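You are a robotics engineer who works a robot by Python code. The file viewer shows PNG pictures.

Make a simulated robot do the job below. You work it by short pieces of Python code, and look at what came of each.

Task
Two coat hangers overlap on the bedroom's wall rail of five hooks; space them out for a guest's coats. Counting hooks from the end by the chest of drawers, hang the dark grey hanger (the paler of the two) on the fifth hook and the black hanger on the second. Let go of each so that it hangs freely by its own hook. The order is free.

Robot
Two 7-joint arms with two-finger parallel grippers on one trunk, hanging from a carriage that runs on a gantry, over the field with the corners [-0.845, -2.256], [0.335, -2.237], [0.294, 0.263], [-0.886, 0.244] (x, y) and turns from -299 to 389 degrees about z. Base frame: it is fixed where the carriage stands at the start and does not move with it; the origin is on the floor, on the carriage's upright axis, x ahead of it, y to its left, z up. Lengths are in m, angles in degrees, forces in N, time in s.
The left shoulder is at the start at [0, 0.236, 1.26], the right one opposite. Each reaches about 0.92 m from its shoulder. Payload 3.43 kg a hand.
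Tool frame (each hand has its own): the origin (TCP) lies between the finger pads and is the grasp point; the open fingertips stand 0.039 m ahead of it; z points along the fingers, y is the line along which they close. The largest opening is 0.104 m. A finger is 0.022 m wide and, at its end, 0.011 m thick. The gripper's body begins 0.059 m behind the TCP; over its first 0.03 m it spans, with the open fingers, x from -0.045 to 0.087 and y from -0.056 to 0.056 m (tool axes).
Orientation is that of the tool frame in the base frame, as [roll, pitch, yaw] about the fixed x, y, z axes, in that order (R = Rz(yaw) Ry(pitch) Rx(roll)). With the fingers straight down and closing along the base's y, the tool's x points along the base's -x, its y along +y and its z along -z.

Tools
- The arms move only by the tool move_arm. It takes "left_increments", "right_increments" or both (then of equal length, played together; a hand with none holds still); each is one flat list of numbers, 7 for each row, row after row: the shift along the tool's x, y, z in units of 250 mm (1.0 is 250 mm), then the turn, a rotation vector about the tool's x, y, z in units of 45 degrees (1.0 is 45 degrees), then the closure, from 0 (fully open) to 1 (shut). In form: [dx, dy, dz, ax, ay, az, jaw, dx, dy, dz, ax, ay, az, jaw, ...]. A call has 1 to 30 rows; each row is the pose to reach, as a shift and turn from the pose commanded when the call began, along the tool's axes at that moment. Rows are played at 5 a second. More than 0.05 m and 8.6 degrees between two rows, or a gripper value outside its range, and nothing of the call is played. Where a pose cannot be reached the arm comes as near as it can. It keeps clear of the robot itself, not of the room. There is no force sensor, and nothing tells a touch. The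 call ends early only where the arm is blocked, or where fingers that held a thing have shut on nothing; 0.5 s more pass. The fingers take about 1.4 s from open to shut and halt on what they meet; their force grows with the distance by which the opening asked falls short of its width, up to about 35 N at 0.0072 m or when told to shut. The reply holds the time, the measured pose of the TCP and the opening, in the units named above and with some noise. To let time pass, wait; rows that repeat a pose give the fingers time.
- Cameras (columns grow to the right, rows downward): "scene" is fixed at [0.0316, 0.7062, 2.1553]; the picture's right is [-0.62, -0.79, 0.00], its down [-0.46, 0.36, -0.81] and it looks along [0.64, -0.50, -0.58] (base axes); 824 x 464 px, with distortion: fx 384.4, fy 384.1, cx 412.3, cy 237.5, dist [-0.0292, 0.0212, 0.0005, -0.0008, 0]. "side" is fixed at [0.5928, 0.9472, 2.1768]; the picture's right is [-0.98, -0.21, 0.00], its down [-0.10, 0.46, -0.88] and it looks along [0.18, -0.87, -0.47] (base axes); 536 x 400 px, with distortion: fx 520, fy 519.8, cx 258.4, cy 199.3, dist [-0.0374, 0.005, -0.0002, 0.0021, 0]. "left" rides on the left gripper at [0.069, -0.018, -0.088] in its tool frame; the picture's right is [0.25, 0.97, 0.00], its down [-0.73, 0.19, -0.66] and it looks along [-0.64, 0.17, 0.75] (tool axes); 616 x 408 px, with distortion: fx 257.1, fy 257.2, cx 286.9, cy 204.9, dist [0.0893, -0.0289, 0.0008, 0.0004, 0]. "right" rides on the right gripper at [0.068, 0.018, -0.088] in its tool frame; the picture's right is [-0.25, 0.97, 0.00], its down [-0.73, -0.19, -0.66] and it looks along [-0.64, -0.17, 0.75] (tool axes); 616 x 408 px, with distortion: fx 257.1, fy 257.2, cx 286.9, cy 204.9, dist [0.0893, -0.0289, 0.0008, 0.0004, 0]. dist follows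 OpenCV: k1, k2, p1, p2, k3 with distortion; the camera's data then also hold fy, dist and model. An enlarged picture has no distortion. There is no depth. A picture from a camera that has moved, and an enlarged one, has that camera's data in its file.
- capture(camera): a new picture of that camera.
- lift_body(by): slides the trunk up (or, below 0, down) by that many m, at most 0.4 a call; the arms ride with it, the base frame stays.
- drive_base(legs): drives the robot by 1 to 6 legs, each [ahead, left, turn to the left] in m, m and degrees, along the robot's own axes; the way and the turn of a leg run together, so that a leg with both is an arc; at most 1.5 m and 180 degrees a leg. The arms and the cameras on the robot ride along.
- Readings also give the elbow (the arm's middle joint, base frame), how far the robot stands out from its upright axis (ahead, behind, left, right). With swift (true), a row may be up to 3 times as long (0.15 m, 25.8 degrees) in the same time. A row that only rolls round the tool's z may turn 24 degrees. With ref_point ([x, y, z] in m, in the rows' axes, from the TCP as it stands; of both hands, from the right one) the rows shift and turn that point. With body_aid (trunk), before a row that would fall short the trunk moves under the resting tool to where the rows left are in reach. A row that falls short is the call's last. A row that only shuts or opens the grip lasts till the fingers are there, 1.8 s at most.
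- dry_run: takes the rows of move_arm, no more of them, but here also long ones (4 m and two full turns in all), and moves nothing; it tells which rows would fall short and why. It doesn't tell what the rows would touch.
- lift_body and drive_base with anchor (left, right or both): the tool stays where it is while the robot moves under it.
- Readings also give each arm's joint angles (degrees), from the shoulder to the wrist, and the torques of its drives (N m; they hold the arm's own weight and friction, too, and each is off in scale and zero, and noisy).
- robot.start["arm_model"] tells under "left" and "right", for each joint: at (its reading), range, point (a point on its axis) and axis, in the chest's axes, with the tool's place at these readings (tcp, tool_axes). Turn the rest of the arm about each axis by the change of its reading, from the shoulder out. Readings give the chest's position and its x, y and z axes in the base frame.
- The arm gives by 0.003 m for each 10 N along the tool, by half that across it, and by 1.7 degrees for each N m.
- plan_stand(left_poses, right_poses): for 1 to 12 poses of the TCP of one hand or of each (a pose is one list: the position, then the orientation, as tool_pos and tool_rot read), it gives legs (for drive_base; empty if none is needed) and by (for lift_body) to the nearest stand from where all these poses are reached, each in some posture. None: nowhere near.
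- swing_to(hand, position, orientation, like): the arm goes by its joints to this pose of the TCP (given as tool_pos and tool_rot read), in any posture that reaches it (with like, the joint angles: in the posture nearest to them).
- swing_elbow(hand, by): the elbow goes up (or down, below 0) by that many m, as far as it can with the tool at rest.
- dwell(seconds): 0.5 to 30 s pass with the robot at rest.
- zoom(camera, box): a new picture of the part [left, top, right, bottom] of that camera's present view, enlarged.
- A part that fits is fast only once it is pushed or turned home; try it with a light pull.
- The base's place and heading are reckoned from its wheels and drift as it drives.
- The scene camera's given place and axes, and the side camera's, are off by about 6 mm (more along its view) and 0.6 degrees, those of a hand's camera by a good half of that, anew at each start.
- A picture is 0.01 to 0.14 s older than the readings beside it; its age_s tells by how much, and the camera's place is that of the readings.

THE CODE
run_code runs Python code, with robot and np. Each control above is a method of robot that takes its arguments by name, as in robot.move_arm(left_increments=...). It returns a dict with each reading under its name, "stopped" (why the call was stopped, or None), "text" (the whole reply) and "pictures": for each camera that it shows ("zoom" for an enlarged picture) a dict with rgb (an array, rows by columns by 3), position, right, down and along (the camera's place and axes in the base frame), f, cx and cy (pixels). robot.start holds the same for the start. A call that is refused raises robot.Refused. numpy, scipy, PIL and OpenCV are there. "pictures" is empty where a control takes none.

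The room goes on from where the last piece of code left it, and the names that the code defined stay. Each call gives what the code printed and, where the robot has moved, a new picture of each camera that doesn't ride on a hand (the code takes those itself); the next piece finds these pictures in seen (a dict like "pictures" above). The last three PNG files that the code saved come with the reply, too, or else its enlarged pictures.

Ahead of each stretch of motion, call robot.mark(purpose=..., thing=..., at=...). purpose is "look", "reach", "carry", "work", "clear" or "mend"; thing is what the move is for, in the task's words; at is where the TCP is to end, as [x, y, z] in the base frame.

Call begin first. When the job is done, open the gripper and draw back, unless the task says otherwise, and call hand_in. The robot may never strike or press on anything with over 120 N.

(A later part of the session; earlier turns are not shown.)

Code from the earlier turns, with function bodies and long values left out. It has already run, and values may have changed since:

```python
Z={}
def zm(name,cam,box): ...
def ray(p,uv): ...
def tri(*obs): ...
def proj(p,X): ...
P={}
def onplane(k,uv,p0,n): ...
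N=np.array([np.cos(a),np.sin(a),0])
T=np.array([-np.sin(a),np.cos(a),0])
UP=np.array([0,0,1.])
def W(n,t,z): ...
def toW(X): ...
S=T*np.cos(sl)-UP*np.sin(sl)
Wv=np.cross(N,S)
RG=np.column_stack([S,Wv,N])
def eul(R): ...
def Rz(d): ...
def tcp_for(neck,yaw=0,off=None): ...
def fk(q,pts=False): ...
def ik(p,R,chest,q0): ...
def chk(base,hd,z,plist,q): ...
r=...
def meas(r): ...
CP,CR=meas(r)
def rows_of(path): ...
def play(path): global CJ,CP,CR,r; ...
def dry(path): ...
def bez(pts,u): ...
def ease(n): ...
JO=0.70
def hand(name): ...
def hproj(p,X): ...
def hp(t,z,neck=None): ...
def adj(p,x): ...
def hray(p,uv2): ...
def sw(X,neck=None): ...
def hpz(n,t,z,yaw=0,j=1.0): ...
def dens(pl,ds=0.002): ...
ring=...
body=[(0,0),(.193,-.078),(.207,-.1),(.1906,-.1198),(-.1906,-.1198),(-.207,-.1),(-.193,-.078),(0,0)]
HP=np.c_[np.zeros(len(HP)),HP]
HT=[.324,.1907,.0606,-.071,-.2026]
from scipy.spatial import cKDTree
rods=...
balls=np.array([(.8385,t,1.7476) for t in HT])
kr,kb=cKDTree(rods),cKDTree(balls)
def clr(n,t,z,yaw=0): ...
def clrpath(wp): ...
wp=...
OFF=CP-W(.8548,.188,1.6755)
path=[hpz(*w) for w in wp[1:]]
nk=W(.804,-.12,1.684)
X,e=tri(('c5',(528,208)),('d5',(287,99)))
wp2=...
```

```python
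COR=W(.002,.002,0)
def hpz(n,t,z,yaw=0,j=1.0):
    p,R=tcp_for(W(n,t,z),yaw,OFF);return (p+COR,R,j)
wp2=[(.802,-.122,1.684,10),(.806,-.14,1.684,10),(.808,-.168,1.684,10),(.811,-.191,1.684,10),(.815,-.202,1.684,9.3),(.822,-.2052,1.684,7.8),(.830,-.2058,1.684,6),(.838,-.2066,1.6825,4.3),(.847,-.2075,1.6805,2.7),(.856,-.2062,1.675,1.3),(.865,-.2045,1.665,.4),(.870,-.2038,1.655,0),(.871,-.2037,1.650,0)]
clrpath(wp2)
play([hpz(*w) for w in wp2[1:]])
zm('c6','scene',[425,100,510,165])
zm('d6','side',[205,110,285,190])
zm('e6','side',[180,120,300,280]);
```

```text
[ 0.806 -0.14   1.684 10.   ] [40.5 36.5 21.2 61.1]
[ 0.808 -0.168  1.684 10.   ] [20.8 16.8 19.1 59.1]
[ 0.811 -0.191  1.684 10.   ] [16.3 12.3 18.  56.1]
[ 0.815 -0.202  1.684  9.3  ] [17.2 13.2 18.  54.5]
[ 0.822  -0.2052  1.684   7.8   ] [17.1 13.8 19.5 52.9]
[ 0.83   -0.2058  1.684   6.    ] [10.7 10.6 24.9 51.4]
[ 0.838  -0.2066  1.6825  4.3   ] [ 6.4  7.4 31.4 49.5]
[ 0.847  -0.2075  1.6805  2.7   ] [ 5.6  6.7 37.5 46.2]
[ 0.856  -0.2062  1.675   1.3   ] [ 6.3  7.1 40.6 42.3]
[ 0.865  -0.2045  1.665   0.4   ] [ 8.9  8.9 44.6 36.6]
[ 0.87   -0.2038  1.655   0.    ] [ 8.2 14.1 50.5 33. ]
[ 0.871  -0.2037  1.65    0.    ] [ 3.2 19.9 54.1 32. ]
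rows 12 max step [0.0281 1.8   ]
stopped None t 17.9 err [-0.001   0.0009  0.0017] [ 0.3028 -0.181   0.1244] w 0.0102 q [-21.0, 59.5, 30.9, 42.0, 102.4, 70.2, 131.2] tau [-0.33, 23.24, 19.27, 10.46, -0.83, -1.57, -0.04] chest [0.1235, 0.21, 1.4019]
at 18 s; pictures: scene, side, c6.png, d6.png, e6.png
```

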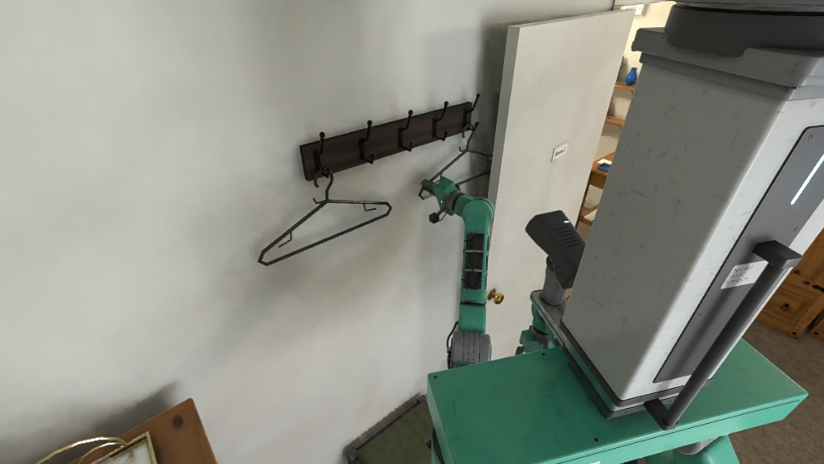

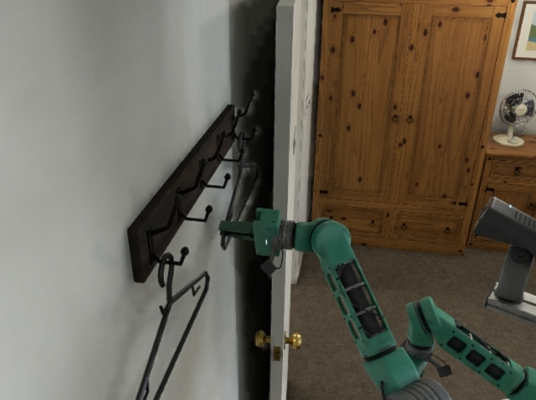

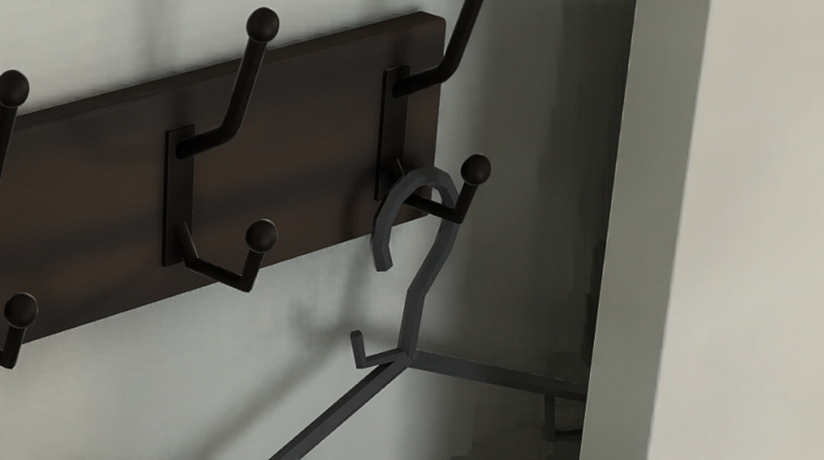

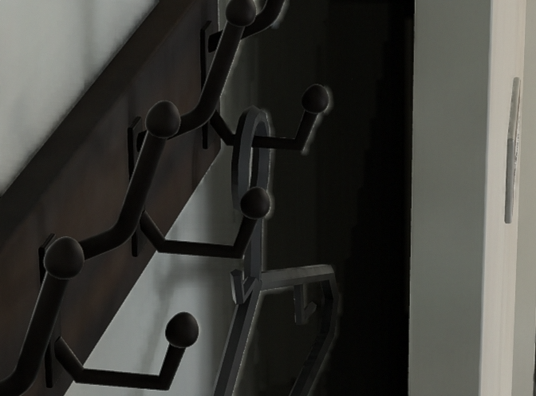

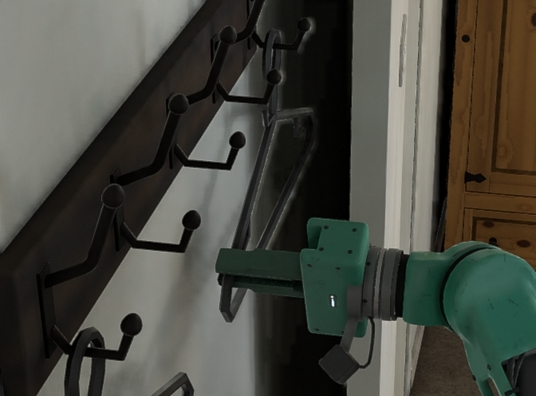

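```python
nk=W(.871,-.2037,1.650)
for k,o,m in [('neck',[('c6',(406,355)),('d6',(253,281))],(0,0)),('tip',[('c6',(384,267)),('d6',(241,208))],(.0217,.0482)),('peg',[('c6',(355,333)),('d6',(236,272))],(.0366,.0202))]:
    X,e=tri(*o);print(k,toW(X),np.round(e,4),toW(X-(nk+(T*m[0]+UP*m[1]))))
print('near end',toW(onplane('e6',(229,318),W(0,-.2037+.1906,0),T)),'far',toW(onplane('d6',(328,269),W(0,-.2037-.193,0),T)))
```

```text
neck [ 0.8706 -0.2025  1.6493] [0.0004 0.0004] [-0.0004  0.0012 -0.0007]
tip [ 0.8715 -0.1832  1.6968] [0.0001 0.0001] [ 0.0005 -0.0012 -0.0014]
peg [ 0.8706 -0.1663  1.6698] [0.0006 0.0006] [-0.0004  0.0008 -0.0004]
near end [ 0.871  -0.0131  1.5311] far [ 0.8709 -0.3967  1.5714]
at 18 s; pictures: none, as the robot has not moved
```

```python
pz=hpz(.8715,-.204,1.6452)
play([pz])
robot.mark(purpose='clear',thing='dark grey hanger',at=[float(x) for x in pz[0]-N*0.06])
play([(pz[0],pz[1],JO)])
hand('h7')
zm('c7','scene',[400,100,520,210])
zm('e7','side',[180,120,300,280]);
```

```text
rows 1 max step [0.0048 0.    ]
stopped None t 18.5 err [0.0008 0.0016 0.0011] [ 0.2014 -0.0897  0.0873] w 0.0102 q [-21.0, 59.1, 30.6, 42.2, 102.3, 70.0, 131.9] tau [-0.32, 21.93, 18.77, 10.73, -0.79, -1.29, 0.08] chest [0.1235, 0.21, 1.402]
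rows 1 max step [0 0]
stopped None t 19.4 err [0.0008 0.0016 0.001 ] [ 0.2014 -0.0897  0.0873] w 0.0316 q [-21.0, 59.1, 30.6, 42.2, 102.3, 70.0, 131.9] tau [-0.02, 22.7, 18.93, 10.43, -0.81, -1.49, 0.06] chest [0.1235, 0.21, 1.4019]
at 19 s; pictures: scene, side, h7.png, c7.png, e7.png
```

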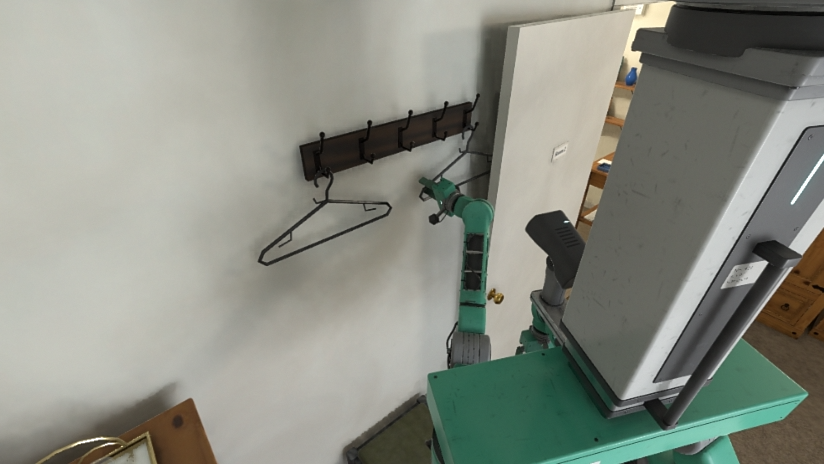

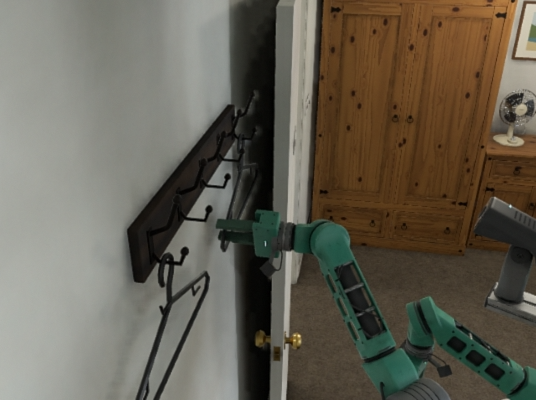

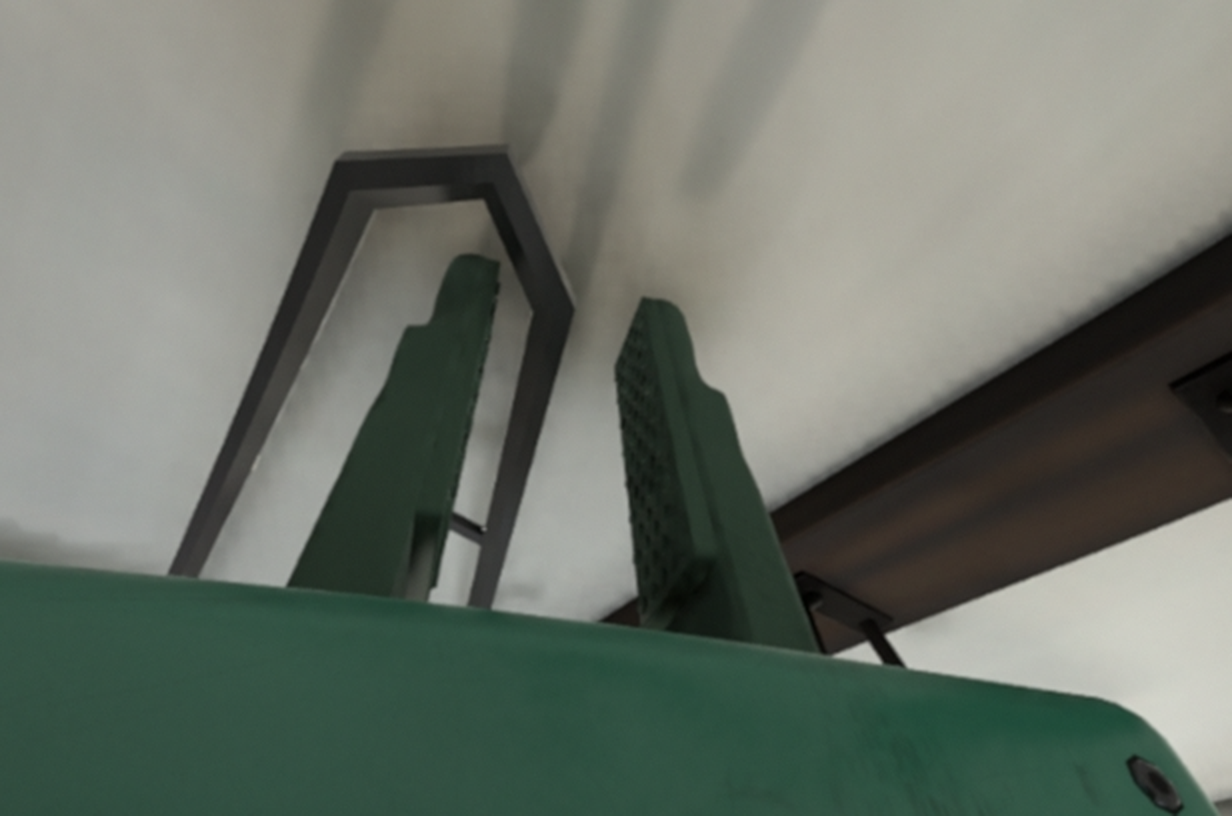

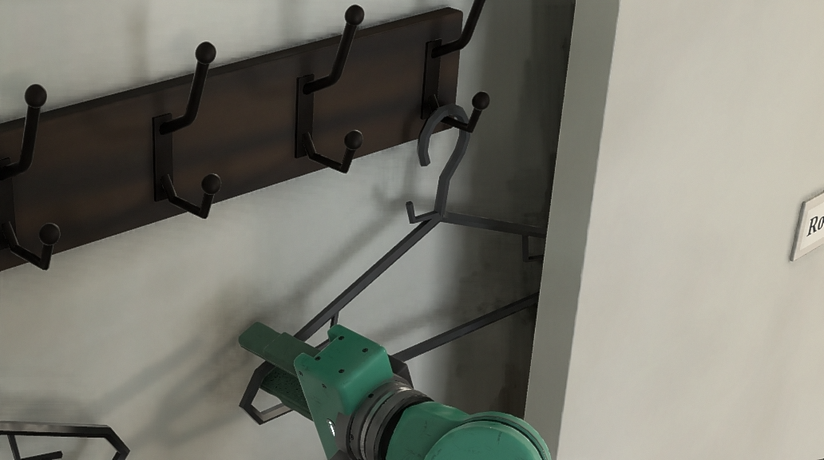

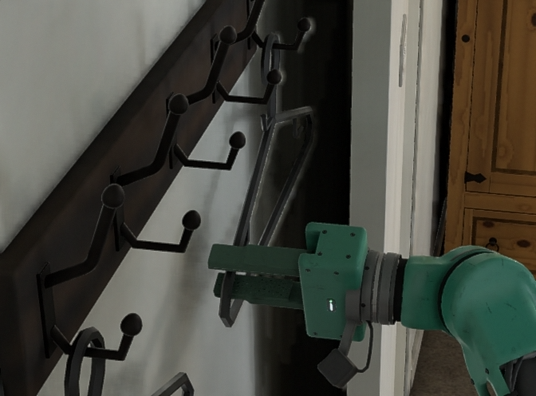

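```python
zm('c8','scene',[290,130,410,220]);zm('g8','side',[120,225,260,400])
OFFG=OFF.copy()
OFFB=S*0.082+Wv*0.0035-N*0.016
nb=W(.872,.3226,1.6444)
pb=nb+OFFB;a=toW(CP);b=toW(pb);print(a,b)
def mix(dn,u): return (W(a[0]+(b[0]-a[0])*u-dn,a[1]+(b[1]-a[1])*u,a[2]+(b[2]-a[2])*u),RG,JO)
pathA=[mix(.010,0),mix(.030,0),mix(.052,.02)]
pathB=[mix(.066,.08),mix(.073,.17),mix(.076,.275),mix(.077,.385),mix(.077,.495),mix(.077,.605),mix(.076,.715),mix(.073,.82),mix(.067,.91),mix(.057,.97),mix(.043,.997),mix(.027,1),mix(.011,1),mix(0,1)]
dry(pathA+pathB)
chk((0.1235,0.21),-25.3,1.402,[(p,R) for p,R,j in pathA+pathB],np.array(r['left_joint angles']))
```

```text
[ 0.8567 -0.024   1.5784] [0.856  0.3999 1.6169]
rows 17 max step [0.0468 0.    ]
every row is in reach
[-22.  57.  32.  44. 102.  71. 131.] 0.0 [0.43 0.21 1.35] [ 0.63 -0.01  1.58] 0.24
[-23.  54.  34.  47. 101.  74. 129.] 0.0 [0.42 0.2  1.34] [ 0.61 -0.01  1.58] 0.23
[-24.  49.  38.  51. 100.  77. 125.] 0.0 [0.41 0.21 1.32] [ 0.59 -0.01  1.58] 0.23
[-24.  43.  42.  57. 101.  79. 120.] 0.0 [0.4  0.22 1.31] [0.58 0.02 1.58] 0.23
[-22.  37.  46.  63. 104.  81. 115.] 0.0 [0.4  0.23 1.29] [0.57 0.06 1.58] 0.25
[-18.  32.  50.  69. 108.  82. 110.] 0.0 [0.41 0.25 1.28] [0.56 0.1  1.59] 0.28
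[-14.  28.  53.  74. 113.  84. 105.] 0.0 [0.41 0.27 1.27] [0.56 0.15 1.59] 0.31
[ -9.  24.  55.  78. 118.  86. 100.] 0.0 [0.42 0.29 1.26] [0.56 0.19 1.6 ] 0.34
[ -3.  22.  57.  82. 124.  87.  96.] 0.0 [0.42 0.32 1.26] [0.56 0.24 1.6 ] 0.38
[  3.  20.  59.  85. 130.  89.  92.] 0.0 [0.43 0.34 1.26] [0.56 0.29 1.61] 0.41
[ 10.  19.  60.  86. 137.  90.  89.] 0.0 [0.44 0.37 1.26] [0.56 0.33 1.61] 0.44
[ 17.  20.  60.  86. 143.  91.  88.] 0.0 [0.44 0.39 1.26] [0.57 0.37 1.61] 0.47
[ 21.  21.  59.  85. 148.  90.  87.] 0.0 [0.45 0.41 1.26] [0.58 0.4  1.62] 0.49
[ 23.  23.  58.  83. 151.  88.  87.] 0.0 [0.45 0.41 1.27] [0.59 0.41 1.62] 0.5
[ 23.  25.  56.  81. 152.  86.  88.] 0.0 [0.46 0.41 1.27] [0.61 0.41 1.62] 0.5
[ 23.  27.  55.  78. 153.  84.  89.] 0.0 [0.46 0.41 1.27] [0.62 0.41 1.62] 0.5
[ 23.  29.  54.  76. 153.  82.  89.] 0.0 [0.47 0.42 1.28] [0.64 0.41 1.62] 0.5
at 19 s; pictures: scene, side, c8.png, g8.png
```

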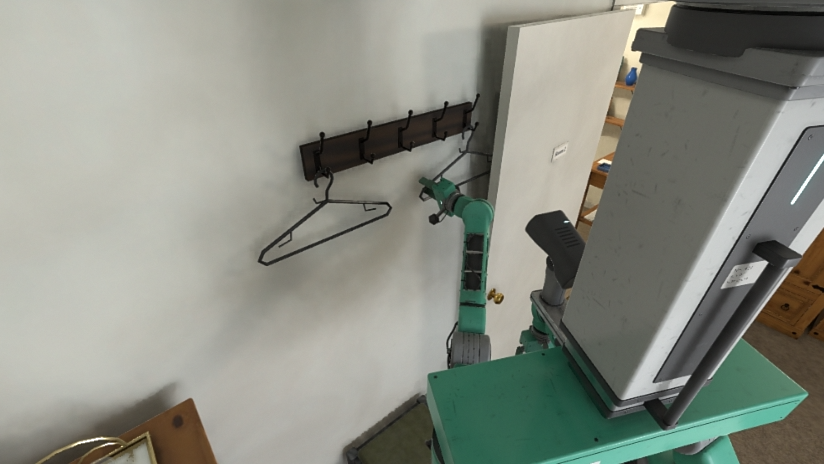

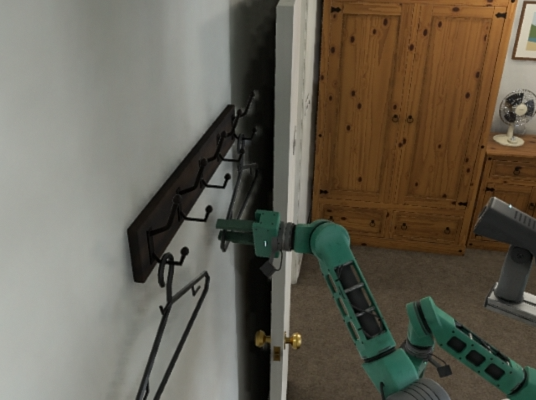

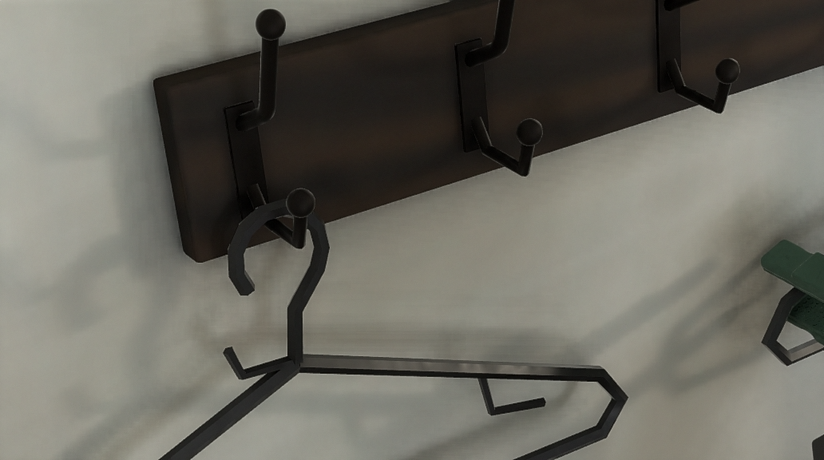

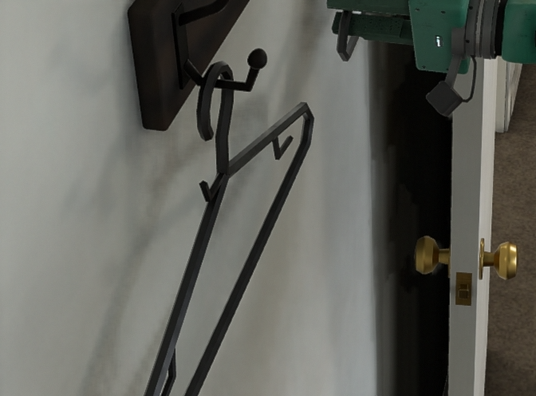

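```python
play(pathA)
if not r['stopped']:
    robot.mark(purpose='reach',thing='black hanger',at=[float(x) for x in pb])
    play(pathB)
hand('h9')
zm('c9','scene',[270,150,390,240]);zm('g9','side',[120,240,240,370]);
```

```text
rows 3 max step [0.0236 0.    ]
stopped None t 20.5 err [0.0001 0.0016 0.0004] [ 0.2013 -0.0899 -0.0127] w 0.0316 q [-24.1, 47.4, 41.0, 49.0, 100.2, 75.8, 125.8] tau [-1.16, 21.46, 18.16, 10.02, -0.84, -1.42, -0.1] chest [0.1238, 0.2103, 1.4036]
rows 14 max step [0.0468 0.    ]
stopped None t 23.8 err [0.0004 0.0017 0.0002] [ 0.2014 -0.0897  0.0873] w 0.0316 q [23.5, 27.7, 56.4, 74.5, 153.9, 81.1, 89.7] tau [-0.95, 15.68, 16.13, 8.4, -0.28, -1.55, 0.0] chest [0.1237, 0.2103, 1.4036]
at 24 s; pictures: scene, side, h9.png, c9.png, g9.png
```

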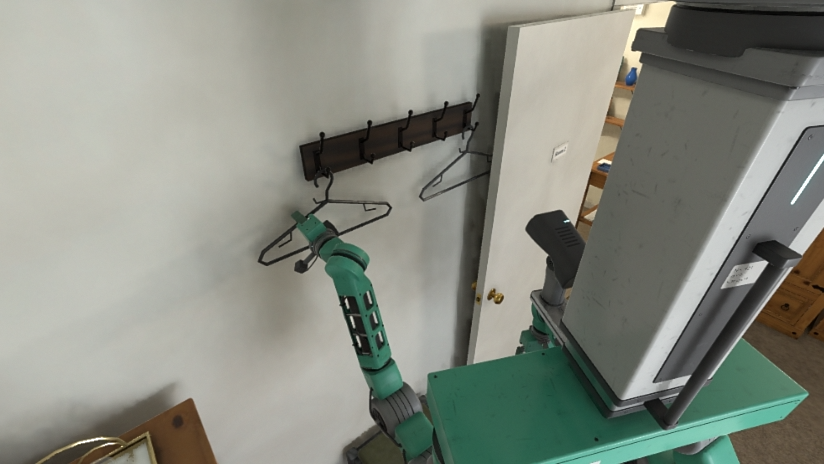

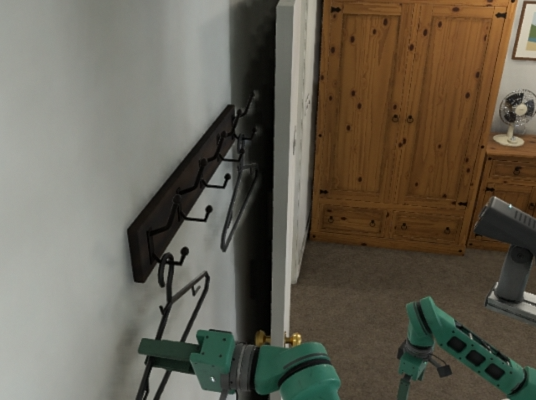

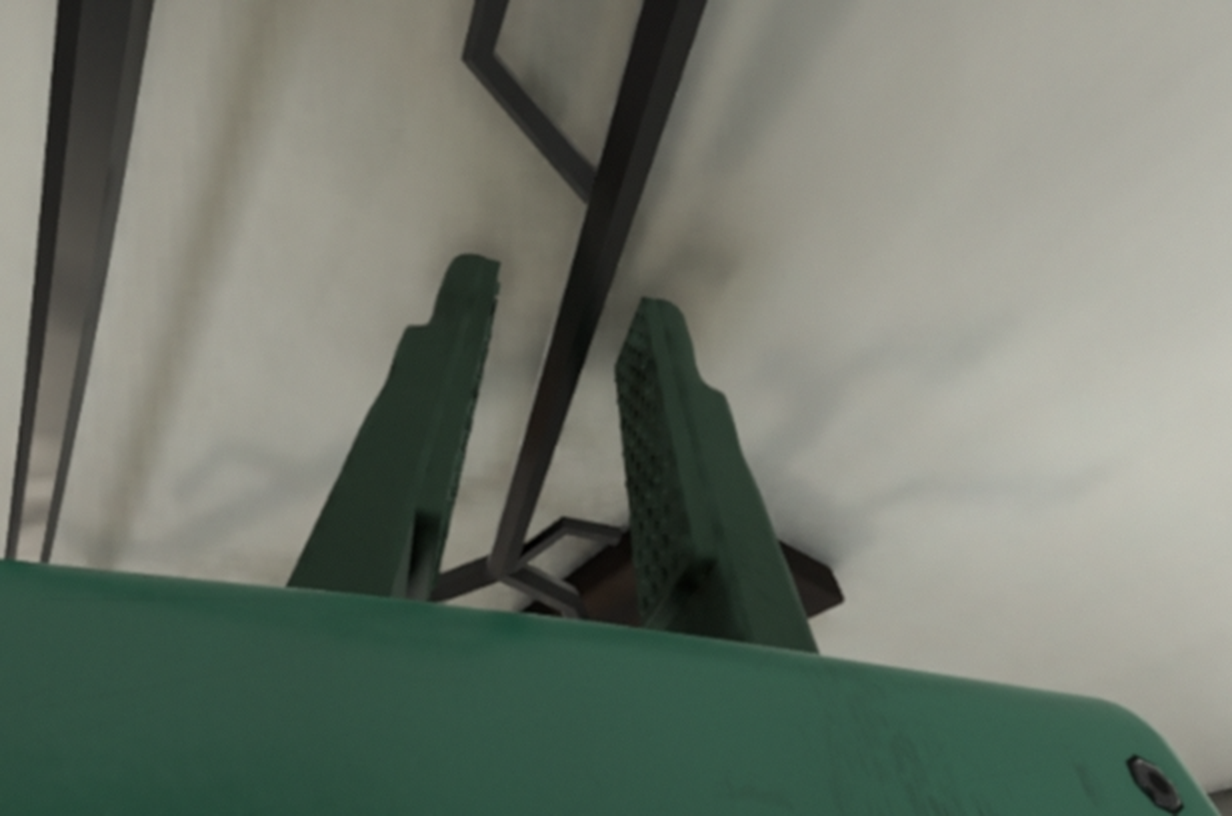

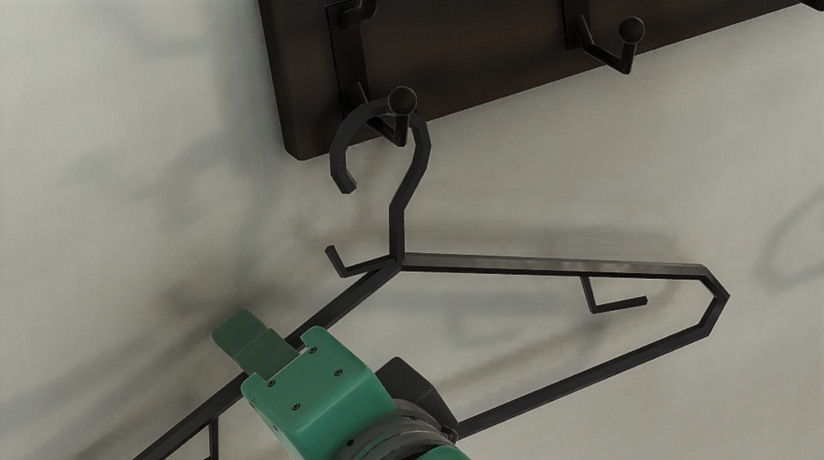

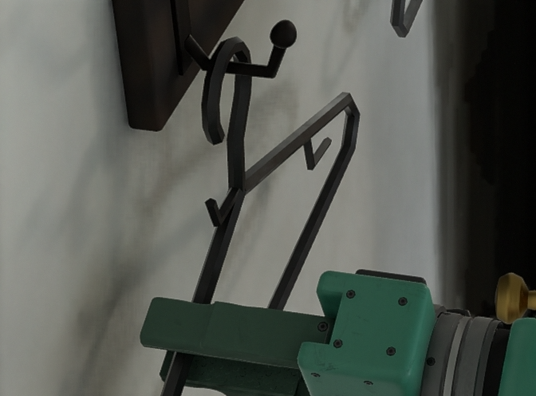

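```python
play([(CP,RG,1.0)])
zm('c10','scene',[270,150,390,240]);zm('g10','side',[120,190,280,340]);zm('k10','scene',[400,110,520,210]);
```

```text
rows 1 max step [0 0]
stopped None t 24.9 err [0.0004 0.0017 0.0004] [ 0.1015 -0.0911  0.1874] w 0.0102 q [23.5, 27.7, 56.4, 74.4, 153.8, 81.1, 89.8] tau [-0.85, 15.98, 15.84, 7.4, -0.11, -1.47, -0.02] chest [0.1237, 0.2103, 1.4036]
at 25 s; pictures: scene, side, c10.png, g10.png, k10.png
```

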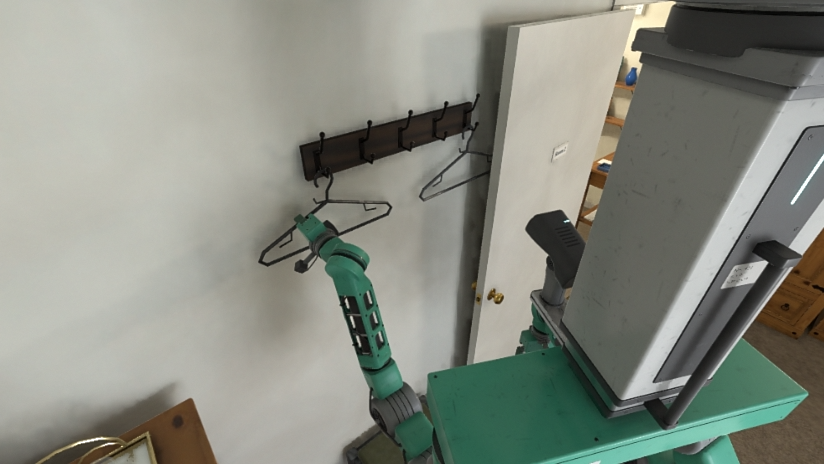

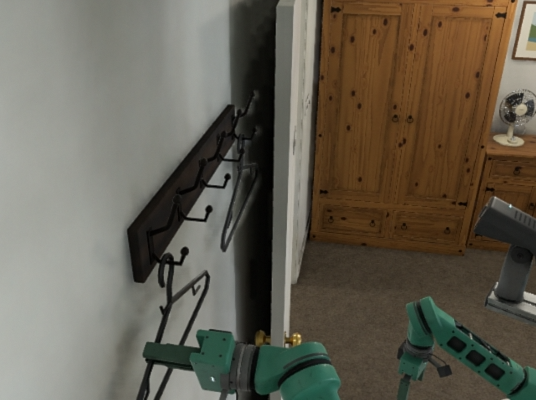

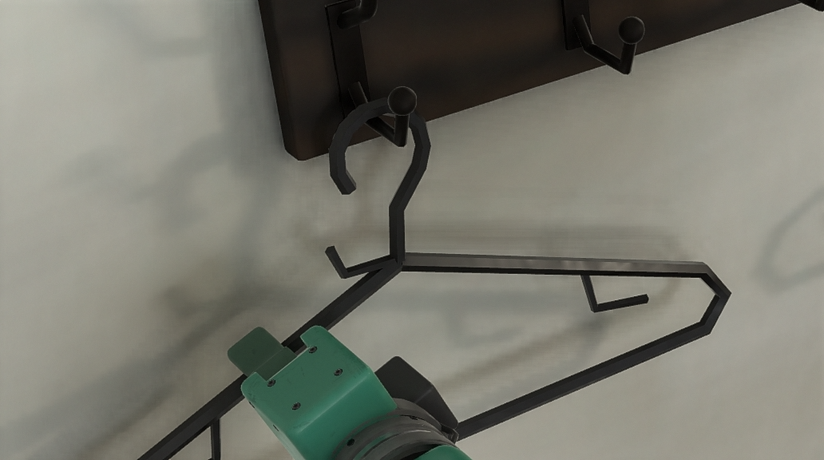

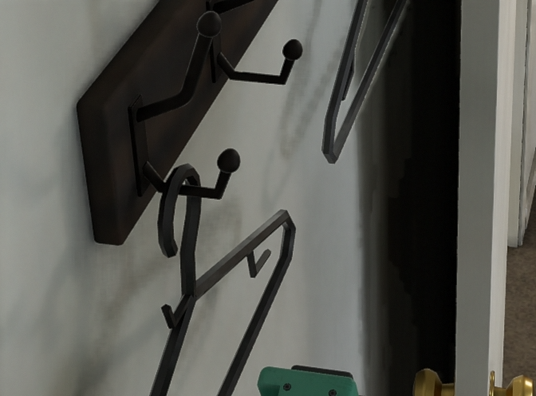

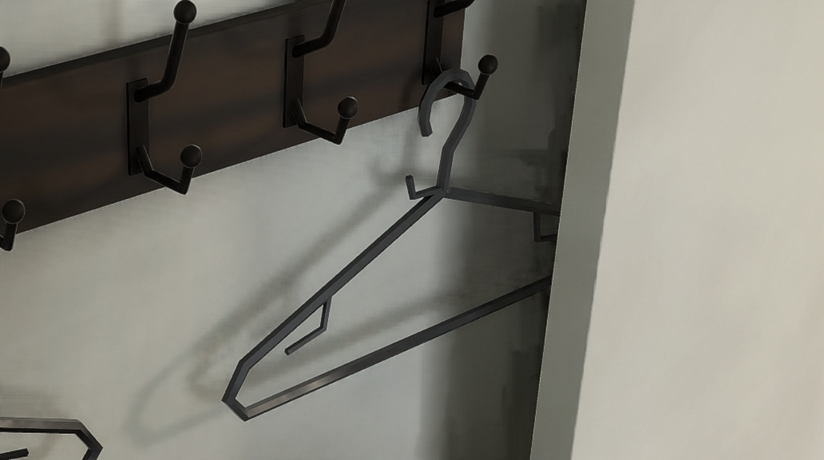

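```python
for k,o in {'neck':[('c10',(397,261)),('g10',(188,295))],'tip':[('c10',(348,190)),('g10',(170,253))],'peg':[('c10',(329,249)),('g10',(166,307))],'R':[('c10',(725,294)),('g10',(291,226))],'greyL':[('k10',(246,415)),('g10',(333,159))]}.items():
    X,e=tri(*o);print(k,toW(X),np.round(e,4))
COR=np.zeros(3);OFF=CP-W(.8715,.3226,1.6444)
wp3=[(.8715,.3226,1.6444,0),(.8705,.3226,1.654,0),(.865,.322,1.666,0),(.856,.3203,1.676,0),(.847,.319,1.6808,0),(.837,.3198,1.683,0),(.824,.320,1.684,0),(.811,.315,1.684,0),(.804,.297,1.684,0),(.802,.268,1.684,0),(.802,.236,1.684,0),(.804,.208,1.684,0),(.810,.192,1.684,0),(.819,.1875,1.684,0)]
wp4=[wp3[-1],(.829,.1873,1.684,0),(.838,.1865,1.6825,0),(.847,.1857,1.6805,0),(.854,.187,1.675,0),(.857,.1885,1.664,0),(.857,.1893,1.654,0),(.857,.1894,1.650,0)]
clrpath(wp3);clrpath(wp4)
```

```text
neck [0.8715 0.3232 1.6447] [0.0008 0.0008]
tip [0.8709 0.3443 1.6929] [0.0002 0.0002]
peg [0.8701 0.3596 1.6653] [0.0006 0.0006]
R [0.8705 0.1155 1.5466] [0.0008 0.0008]
greyL [ 0.8719 -0.0177  1.5226] [0.0002 0.0002]
[0.8705 0.3226 1.654  0.    ] [ -2.4  20.7 367.7  31.5]
[0.865 0.322 1.666 0.   ] [  7.2  14.2 366.1  32.5]
[0.856  0.3203 1.676  0.    ] [  8.5   9.5 362.9  38. ]
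[0.847  0.319  1.6808 0.    ] [  6.1   7.5 360.3  47. ]
[0.837  0.3198 1.683  0.    ] [  5.6   6.9 359.9  56. ]
[0.824 0.32  1.684 0.   ] [  7.1   7.4 358.9  66. ]
[0.811 0.315 1.684 0.   ] [ 16.3  12.3 353.2  79. ]
[0.804 0.297 1.684 0.   ] [ 22.6  18.6 335.1  92. ]
[0.802 0.268 1.684 0.   ] [ 26.1  22.1 306.   99. ]
[0.802 0.236 1.684 0.   ] [ 34.5  30.5 274.  101. ]
[0.804 0.208 1.684 0.   ] [ 26.2  22.2 246.1  99. ]
[0.81  0.192 1.684 0.   ] [ 25.2  21.2 230.3  93. ]
[0.819  0.1875 1.684  0.    ] [ 20.1  16.1 226.5  84. ]
[0.829  0.1873 1.684  0.    ] [ 12.1  10.3 226.5  74. ]
[0.838  0.1865 1.6825 0.    ] [  6.8   7.2 227.4  65. ]
[0.847  0.1857 1.6805 0.    ] [  5.8   6.8 228.   56. ]
[0.854 0.187 1.675 0.   ] [  6.3   6.8 228.9  49. ]
[0.857  0.1885 1.664  0.    ] [  8.8   5.7 231.7  46. ]
[0.857  0.1893 1.654  0.    ] [  6.6   6.  233.9  46. ]
[0.857  0.1894 1.65   0.    ] [  3.2   7.9 234.7  46. ]
at 25 s; pictures: none, as the robot has not moved
```

```python
robot.mark(purpose='carry',thing='black hanger',at=[float(x) for x in hpz(.857,.1894,1.6445)[0]])
play([hpz(*w) for w in wp3[1:]])
zm('c11','scene',[325,125,445,215]);zm('g11','side',[165,180,275,290]);
```

```text
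rows 13 max step [0.032 0.   ]
stopped None t 28.0 err [ 0.0014 -0.0007  0.0005] [-0.0016  0.0927  0.2125] w 0.0102 q [2.6, 30.7, 61.3, 70.5, 129.5, 88.2, 93.4] tau [-0.18, 14.97, 14.85, 7.41, -0.2, -1.63, -0.01] chest [0.1236, 0.2107, 1.4057]
at 28 s; pictures: scene, side, c11.png, g11.png
```

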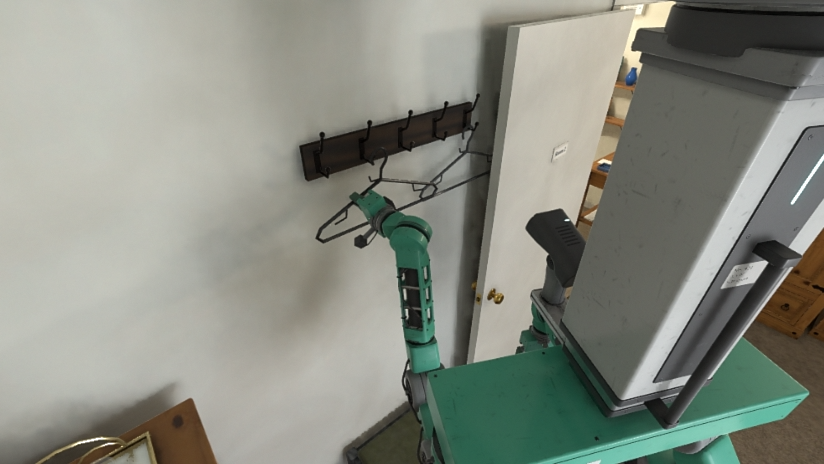

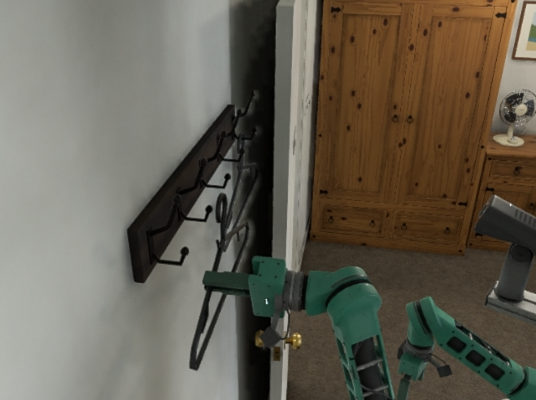

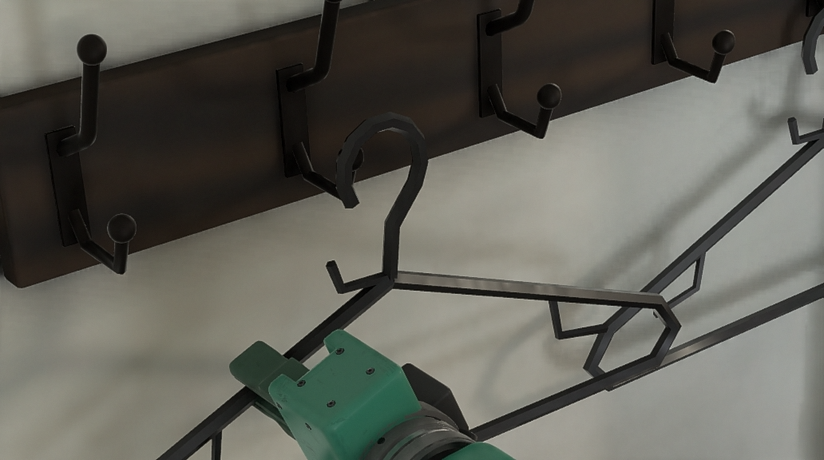

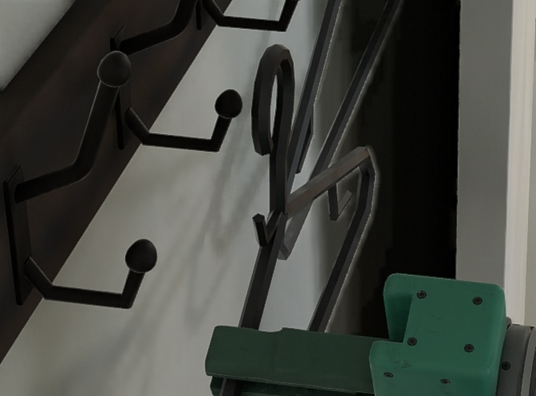

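```python
nk=W(*wp3[-1][:3])
for k,o,m in [('neck',[('c11',(390,277)),('g11',(278,213))],(0,0)),('tip',[('c11',(351,204)),('g11',(262,150))],(.0217,.0482)),('peg',[('c11',(331,264)),('g11',(258,218))],(.0366,.0202)),('R',[('c11',(675,326)),('g11',(371,170))],(-.205,-.099))]:
    X,e=tri(*o);print(k,toW(X),np.round(e,4),toW(X-(nk+(T*m[0]+UP*m[1]))))
```

```text
neck [0.8181 0.1849 1.6849] [0. 0.] [-0.0009 -0.0026  0.0009]
tip [0.8189 0.2057 1.7325] [0.0002 0.0002] [-0.0001 -0.0035  0.0003]
peg [0.8178 0.2208 1.7041] [0.0002 0.0002] [-0.0012 -0.0033 -0.0001]
R [ 0.8156 -0.0203  1.5883] [0.0008 0.0008] [-0.0034 -0.0028  0.0033]
at 28 s; pictures: none, as the robot has not moved
```

```python
COR=W(.0007,.0028,-.0004)
play([hpz(*w) for w in wp4[1:-1]]+[hpz(.857,.1894,1.648),hpz(.857,.1894,1.6452)])
zm('c12','scene',[325,125,445,215]);zm('g12','side',[165,180,275,290]);
```

```text
rows 8 max step [0.0115 0.    ]
stopped None t 29.9 err [ 0.0005 -0.0001  0.0018] [-0.003   0.1854  0.0751] w 0.0102 q [5.4, 28.8, 56.7, 71.2, 134.4, 80.9, 97.7] tau [-0.87, 17.2, 16.21, 8.91, -0.26, -1.56, 0.07] chest [0.1237, 0.2107, 1.4057]
at 30 s; pictures: scene, side, c12.png, g12.png
```

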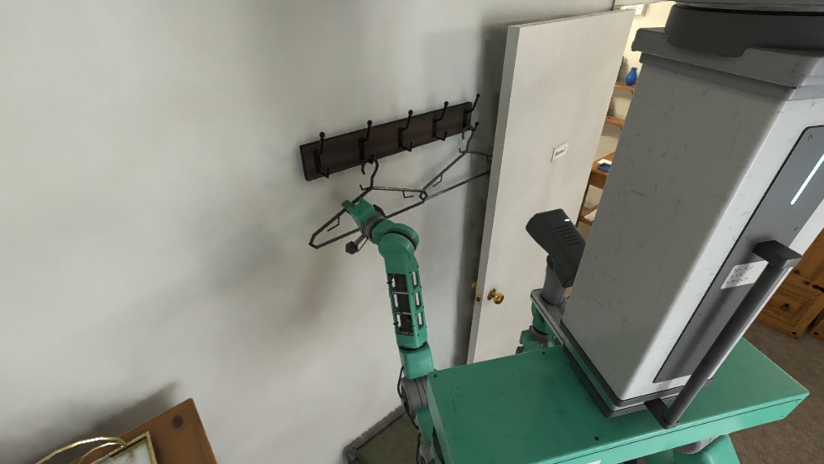

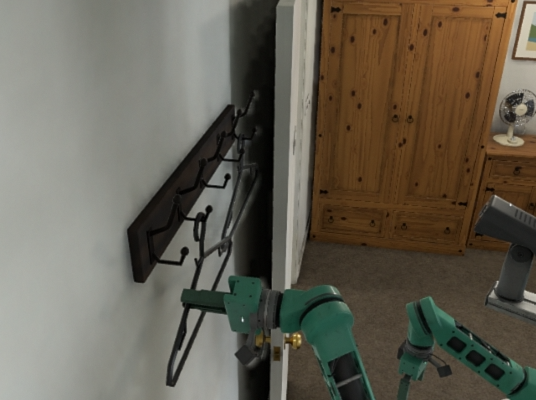

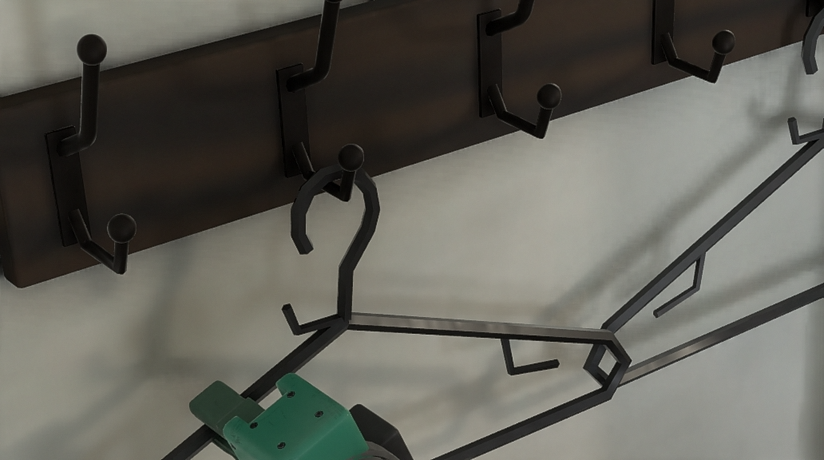

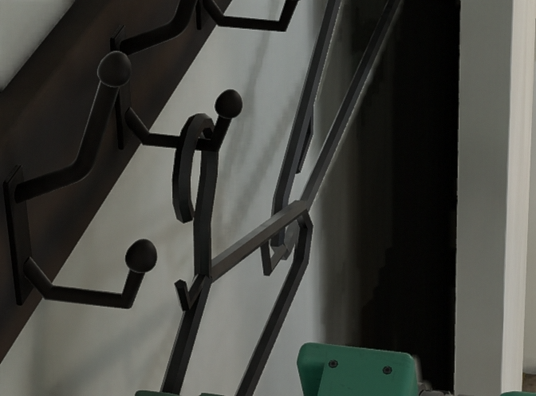

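```python
X,e=tri(('c12',(344,319)),('g12',(202,276)));print(toW(X),e)
assert abs(X[2]-1.6445)<0.003
robot.mark(purpose='clear',thing='black hanger',at=[float(x) for x in CP-N*0.17])
play([(CP,RG,JO)])
hand('h13');zm('c13','scene',[325,125,445,215]);zm('g13','side',[165,180,275,290]);
```

```text
[0.8575 0.1902 1.6458] [0.00022098163620979427, 0.00022098163620984157]
rows 1 max step [0 0]
stopped None t 30.6 err [ 0.0005 -0.0001  0.0019] [-0.003   0.1854  0.0751] w 0.0312 q [5.4, 28.8, 56.7, 71.2, 134.4, 80.9, 97.7] tau [-0.47, 15.75, 15.8, 8.48, -0.32, -1.61, 0.05] chest [0.1237, 0.2107, 1.4057]
at 31 s; pictures: scene, side, h13.png, c13.png, g13.png
```

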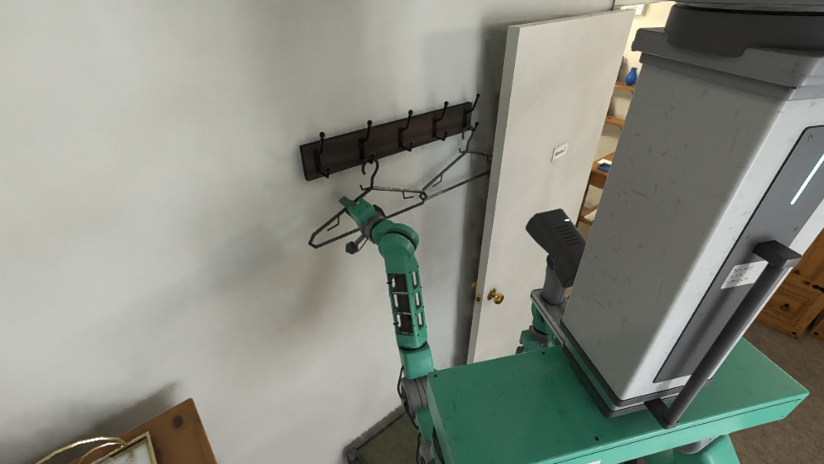

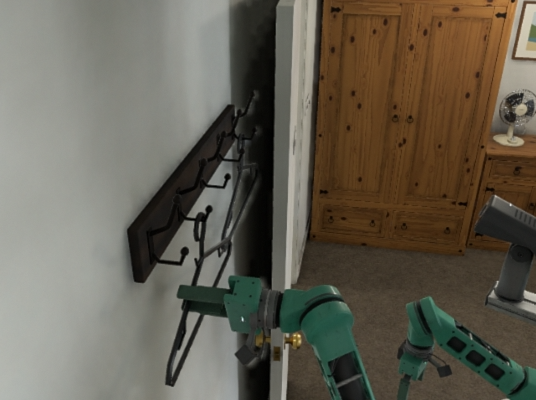

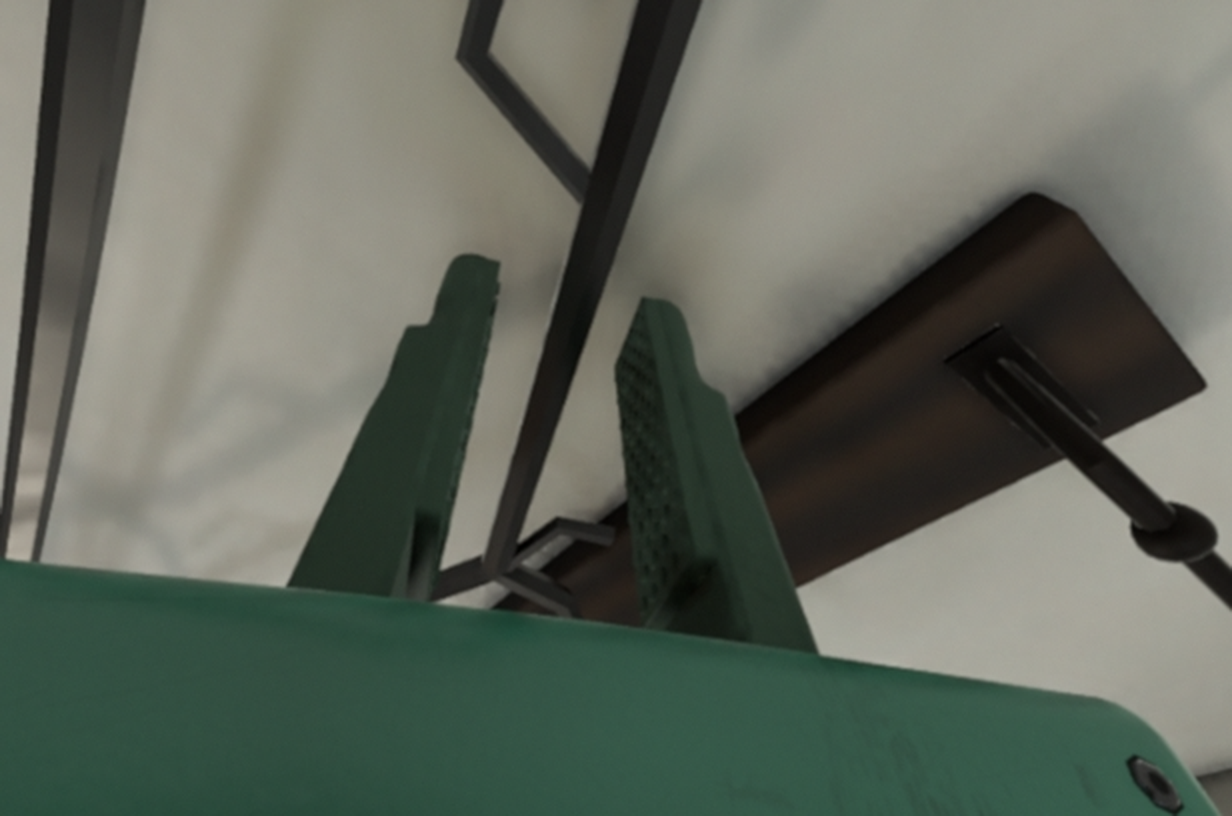

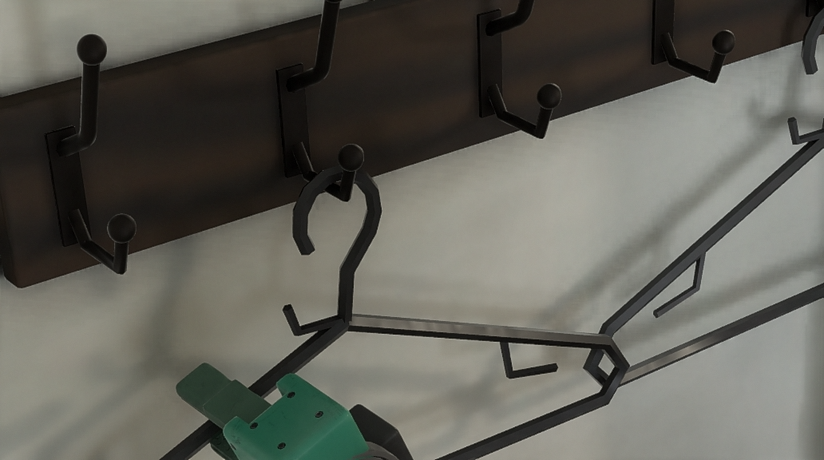

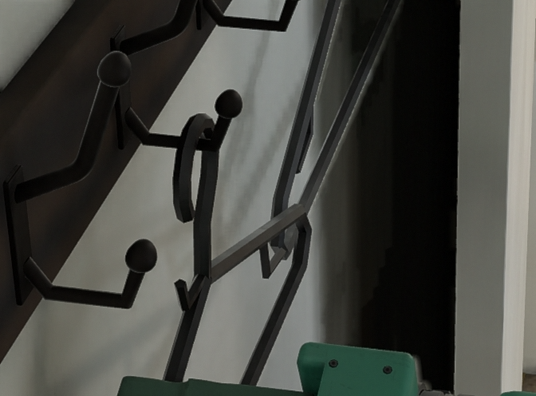

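```python
p0=CP.copy()
path=[(p0-N*d-UP*h,RG,j) for d,h,j in [(.012,0,JO),(.035,0,JO),(.065,.003,.55),(.095,.010,.38),(.122,.019,.2),(.141,.027,.05),(.15,.03,0.)]]
t=robot.dry_run(left_increments=rows_of(path))['text'];print(t)
assert 'every row' in t
robot.mark(purpose='clear',thing='black hanger',at=[float(x) for x in path[-1][0]])
play(path)
zm('c14','scene',[290,85,510,260]);zm('g14','side',[165,110,285,290]);zm('g15','side',[205,222,255,262]);
Z['c15']=robot.zoom(camera='scene',box=[395,175,455,215])['pictures']['zoom']
```

```text
rows 7 max step [0.0308 0.    ]
every row is in reach
rows 7 max step [0.0308 0.    ]
stopped None t 32.6 err [0.0008 0.0022 0.0007] [ 0.1035 -0.277  -0.1379] w 0.1041 q [-4.8, 4.2, 66.5, 97.8, 119.7, 95.6, 89.0] tau [-1.19, 9.86, 13.29, 6.26, -0.33, -1.47, -0.09] chest [0.1238, 0.2107, 1.4057]
at 33 s; pictures: scene, side, c14.png, g14.png, g15.png
```

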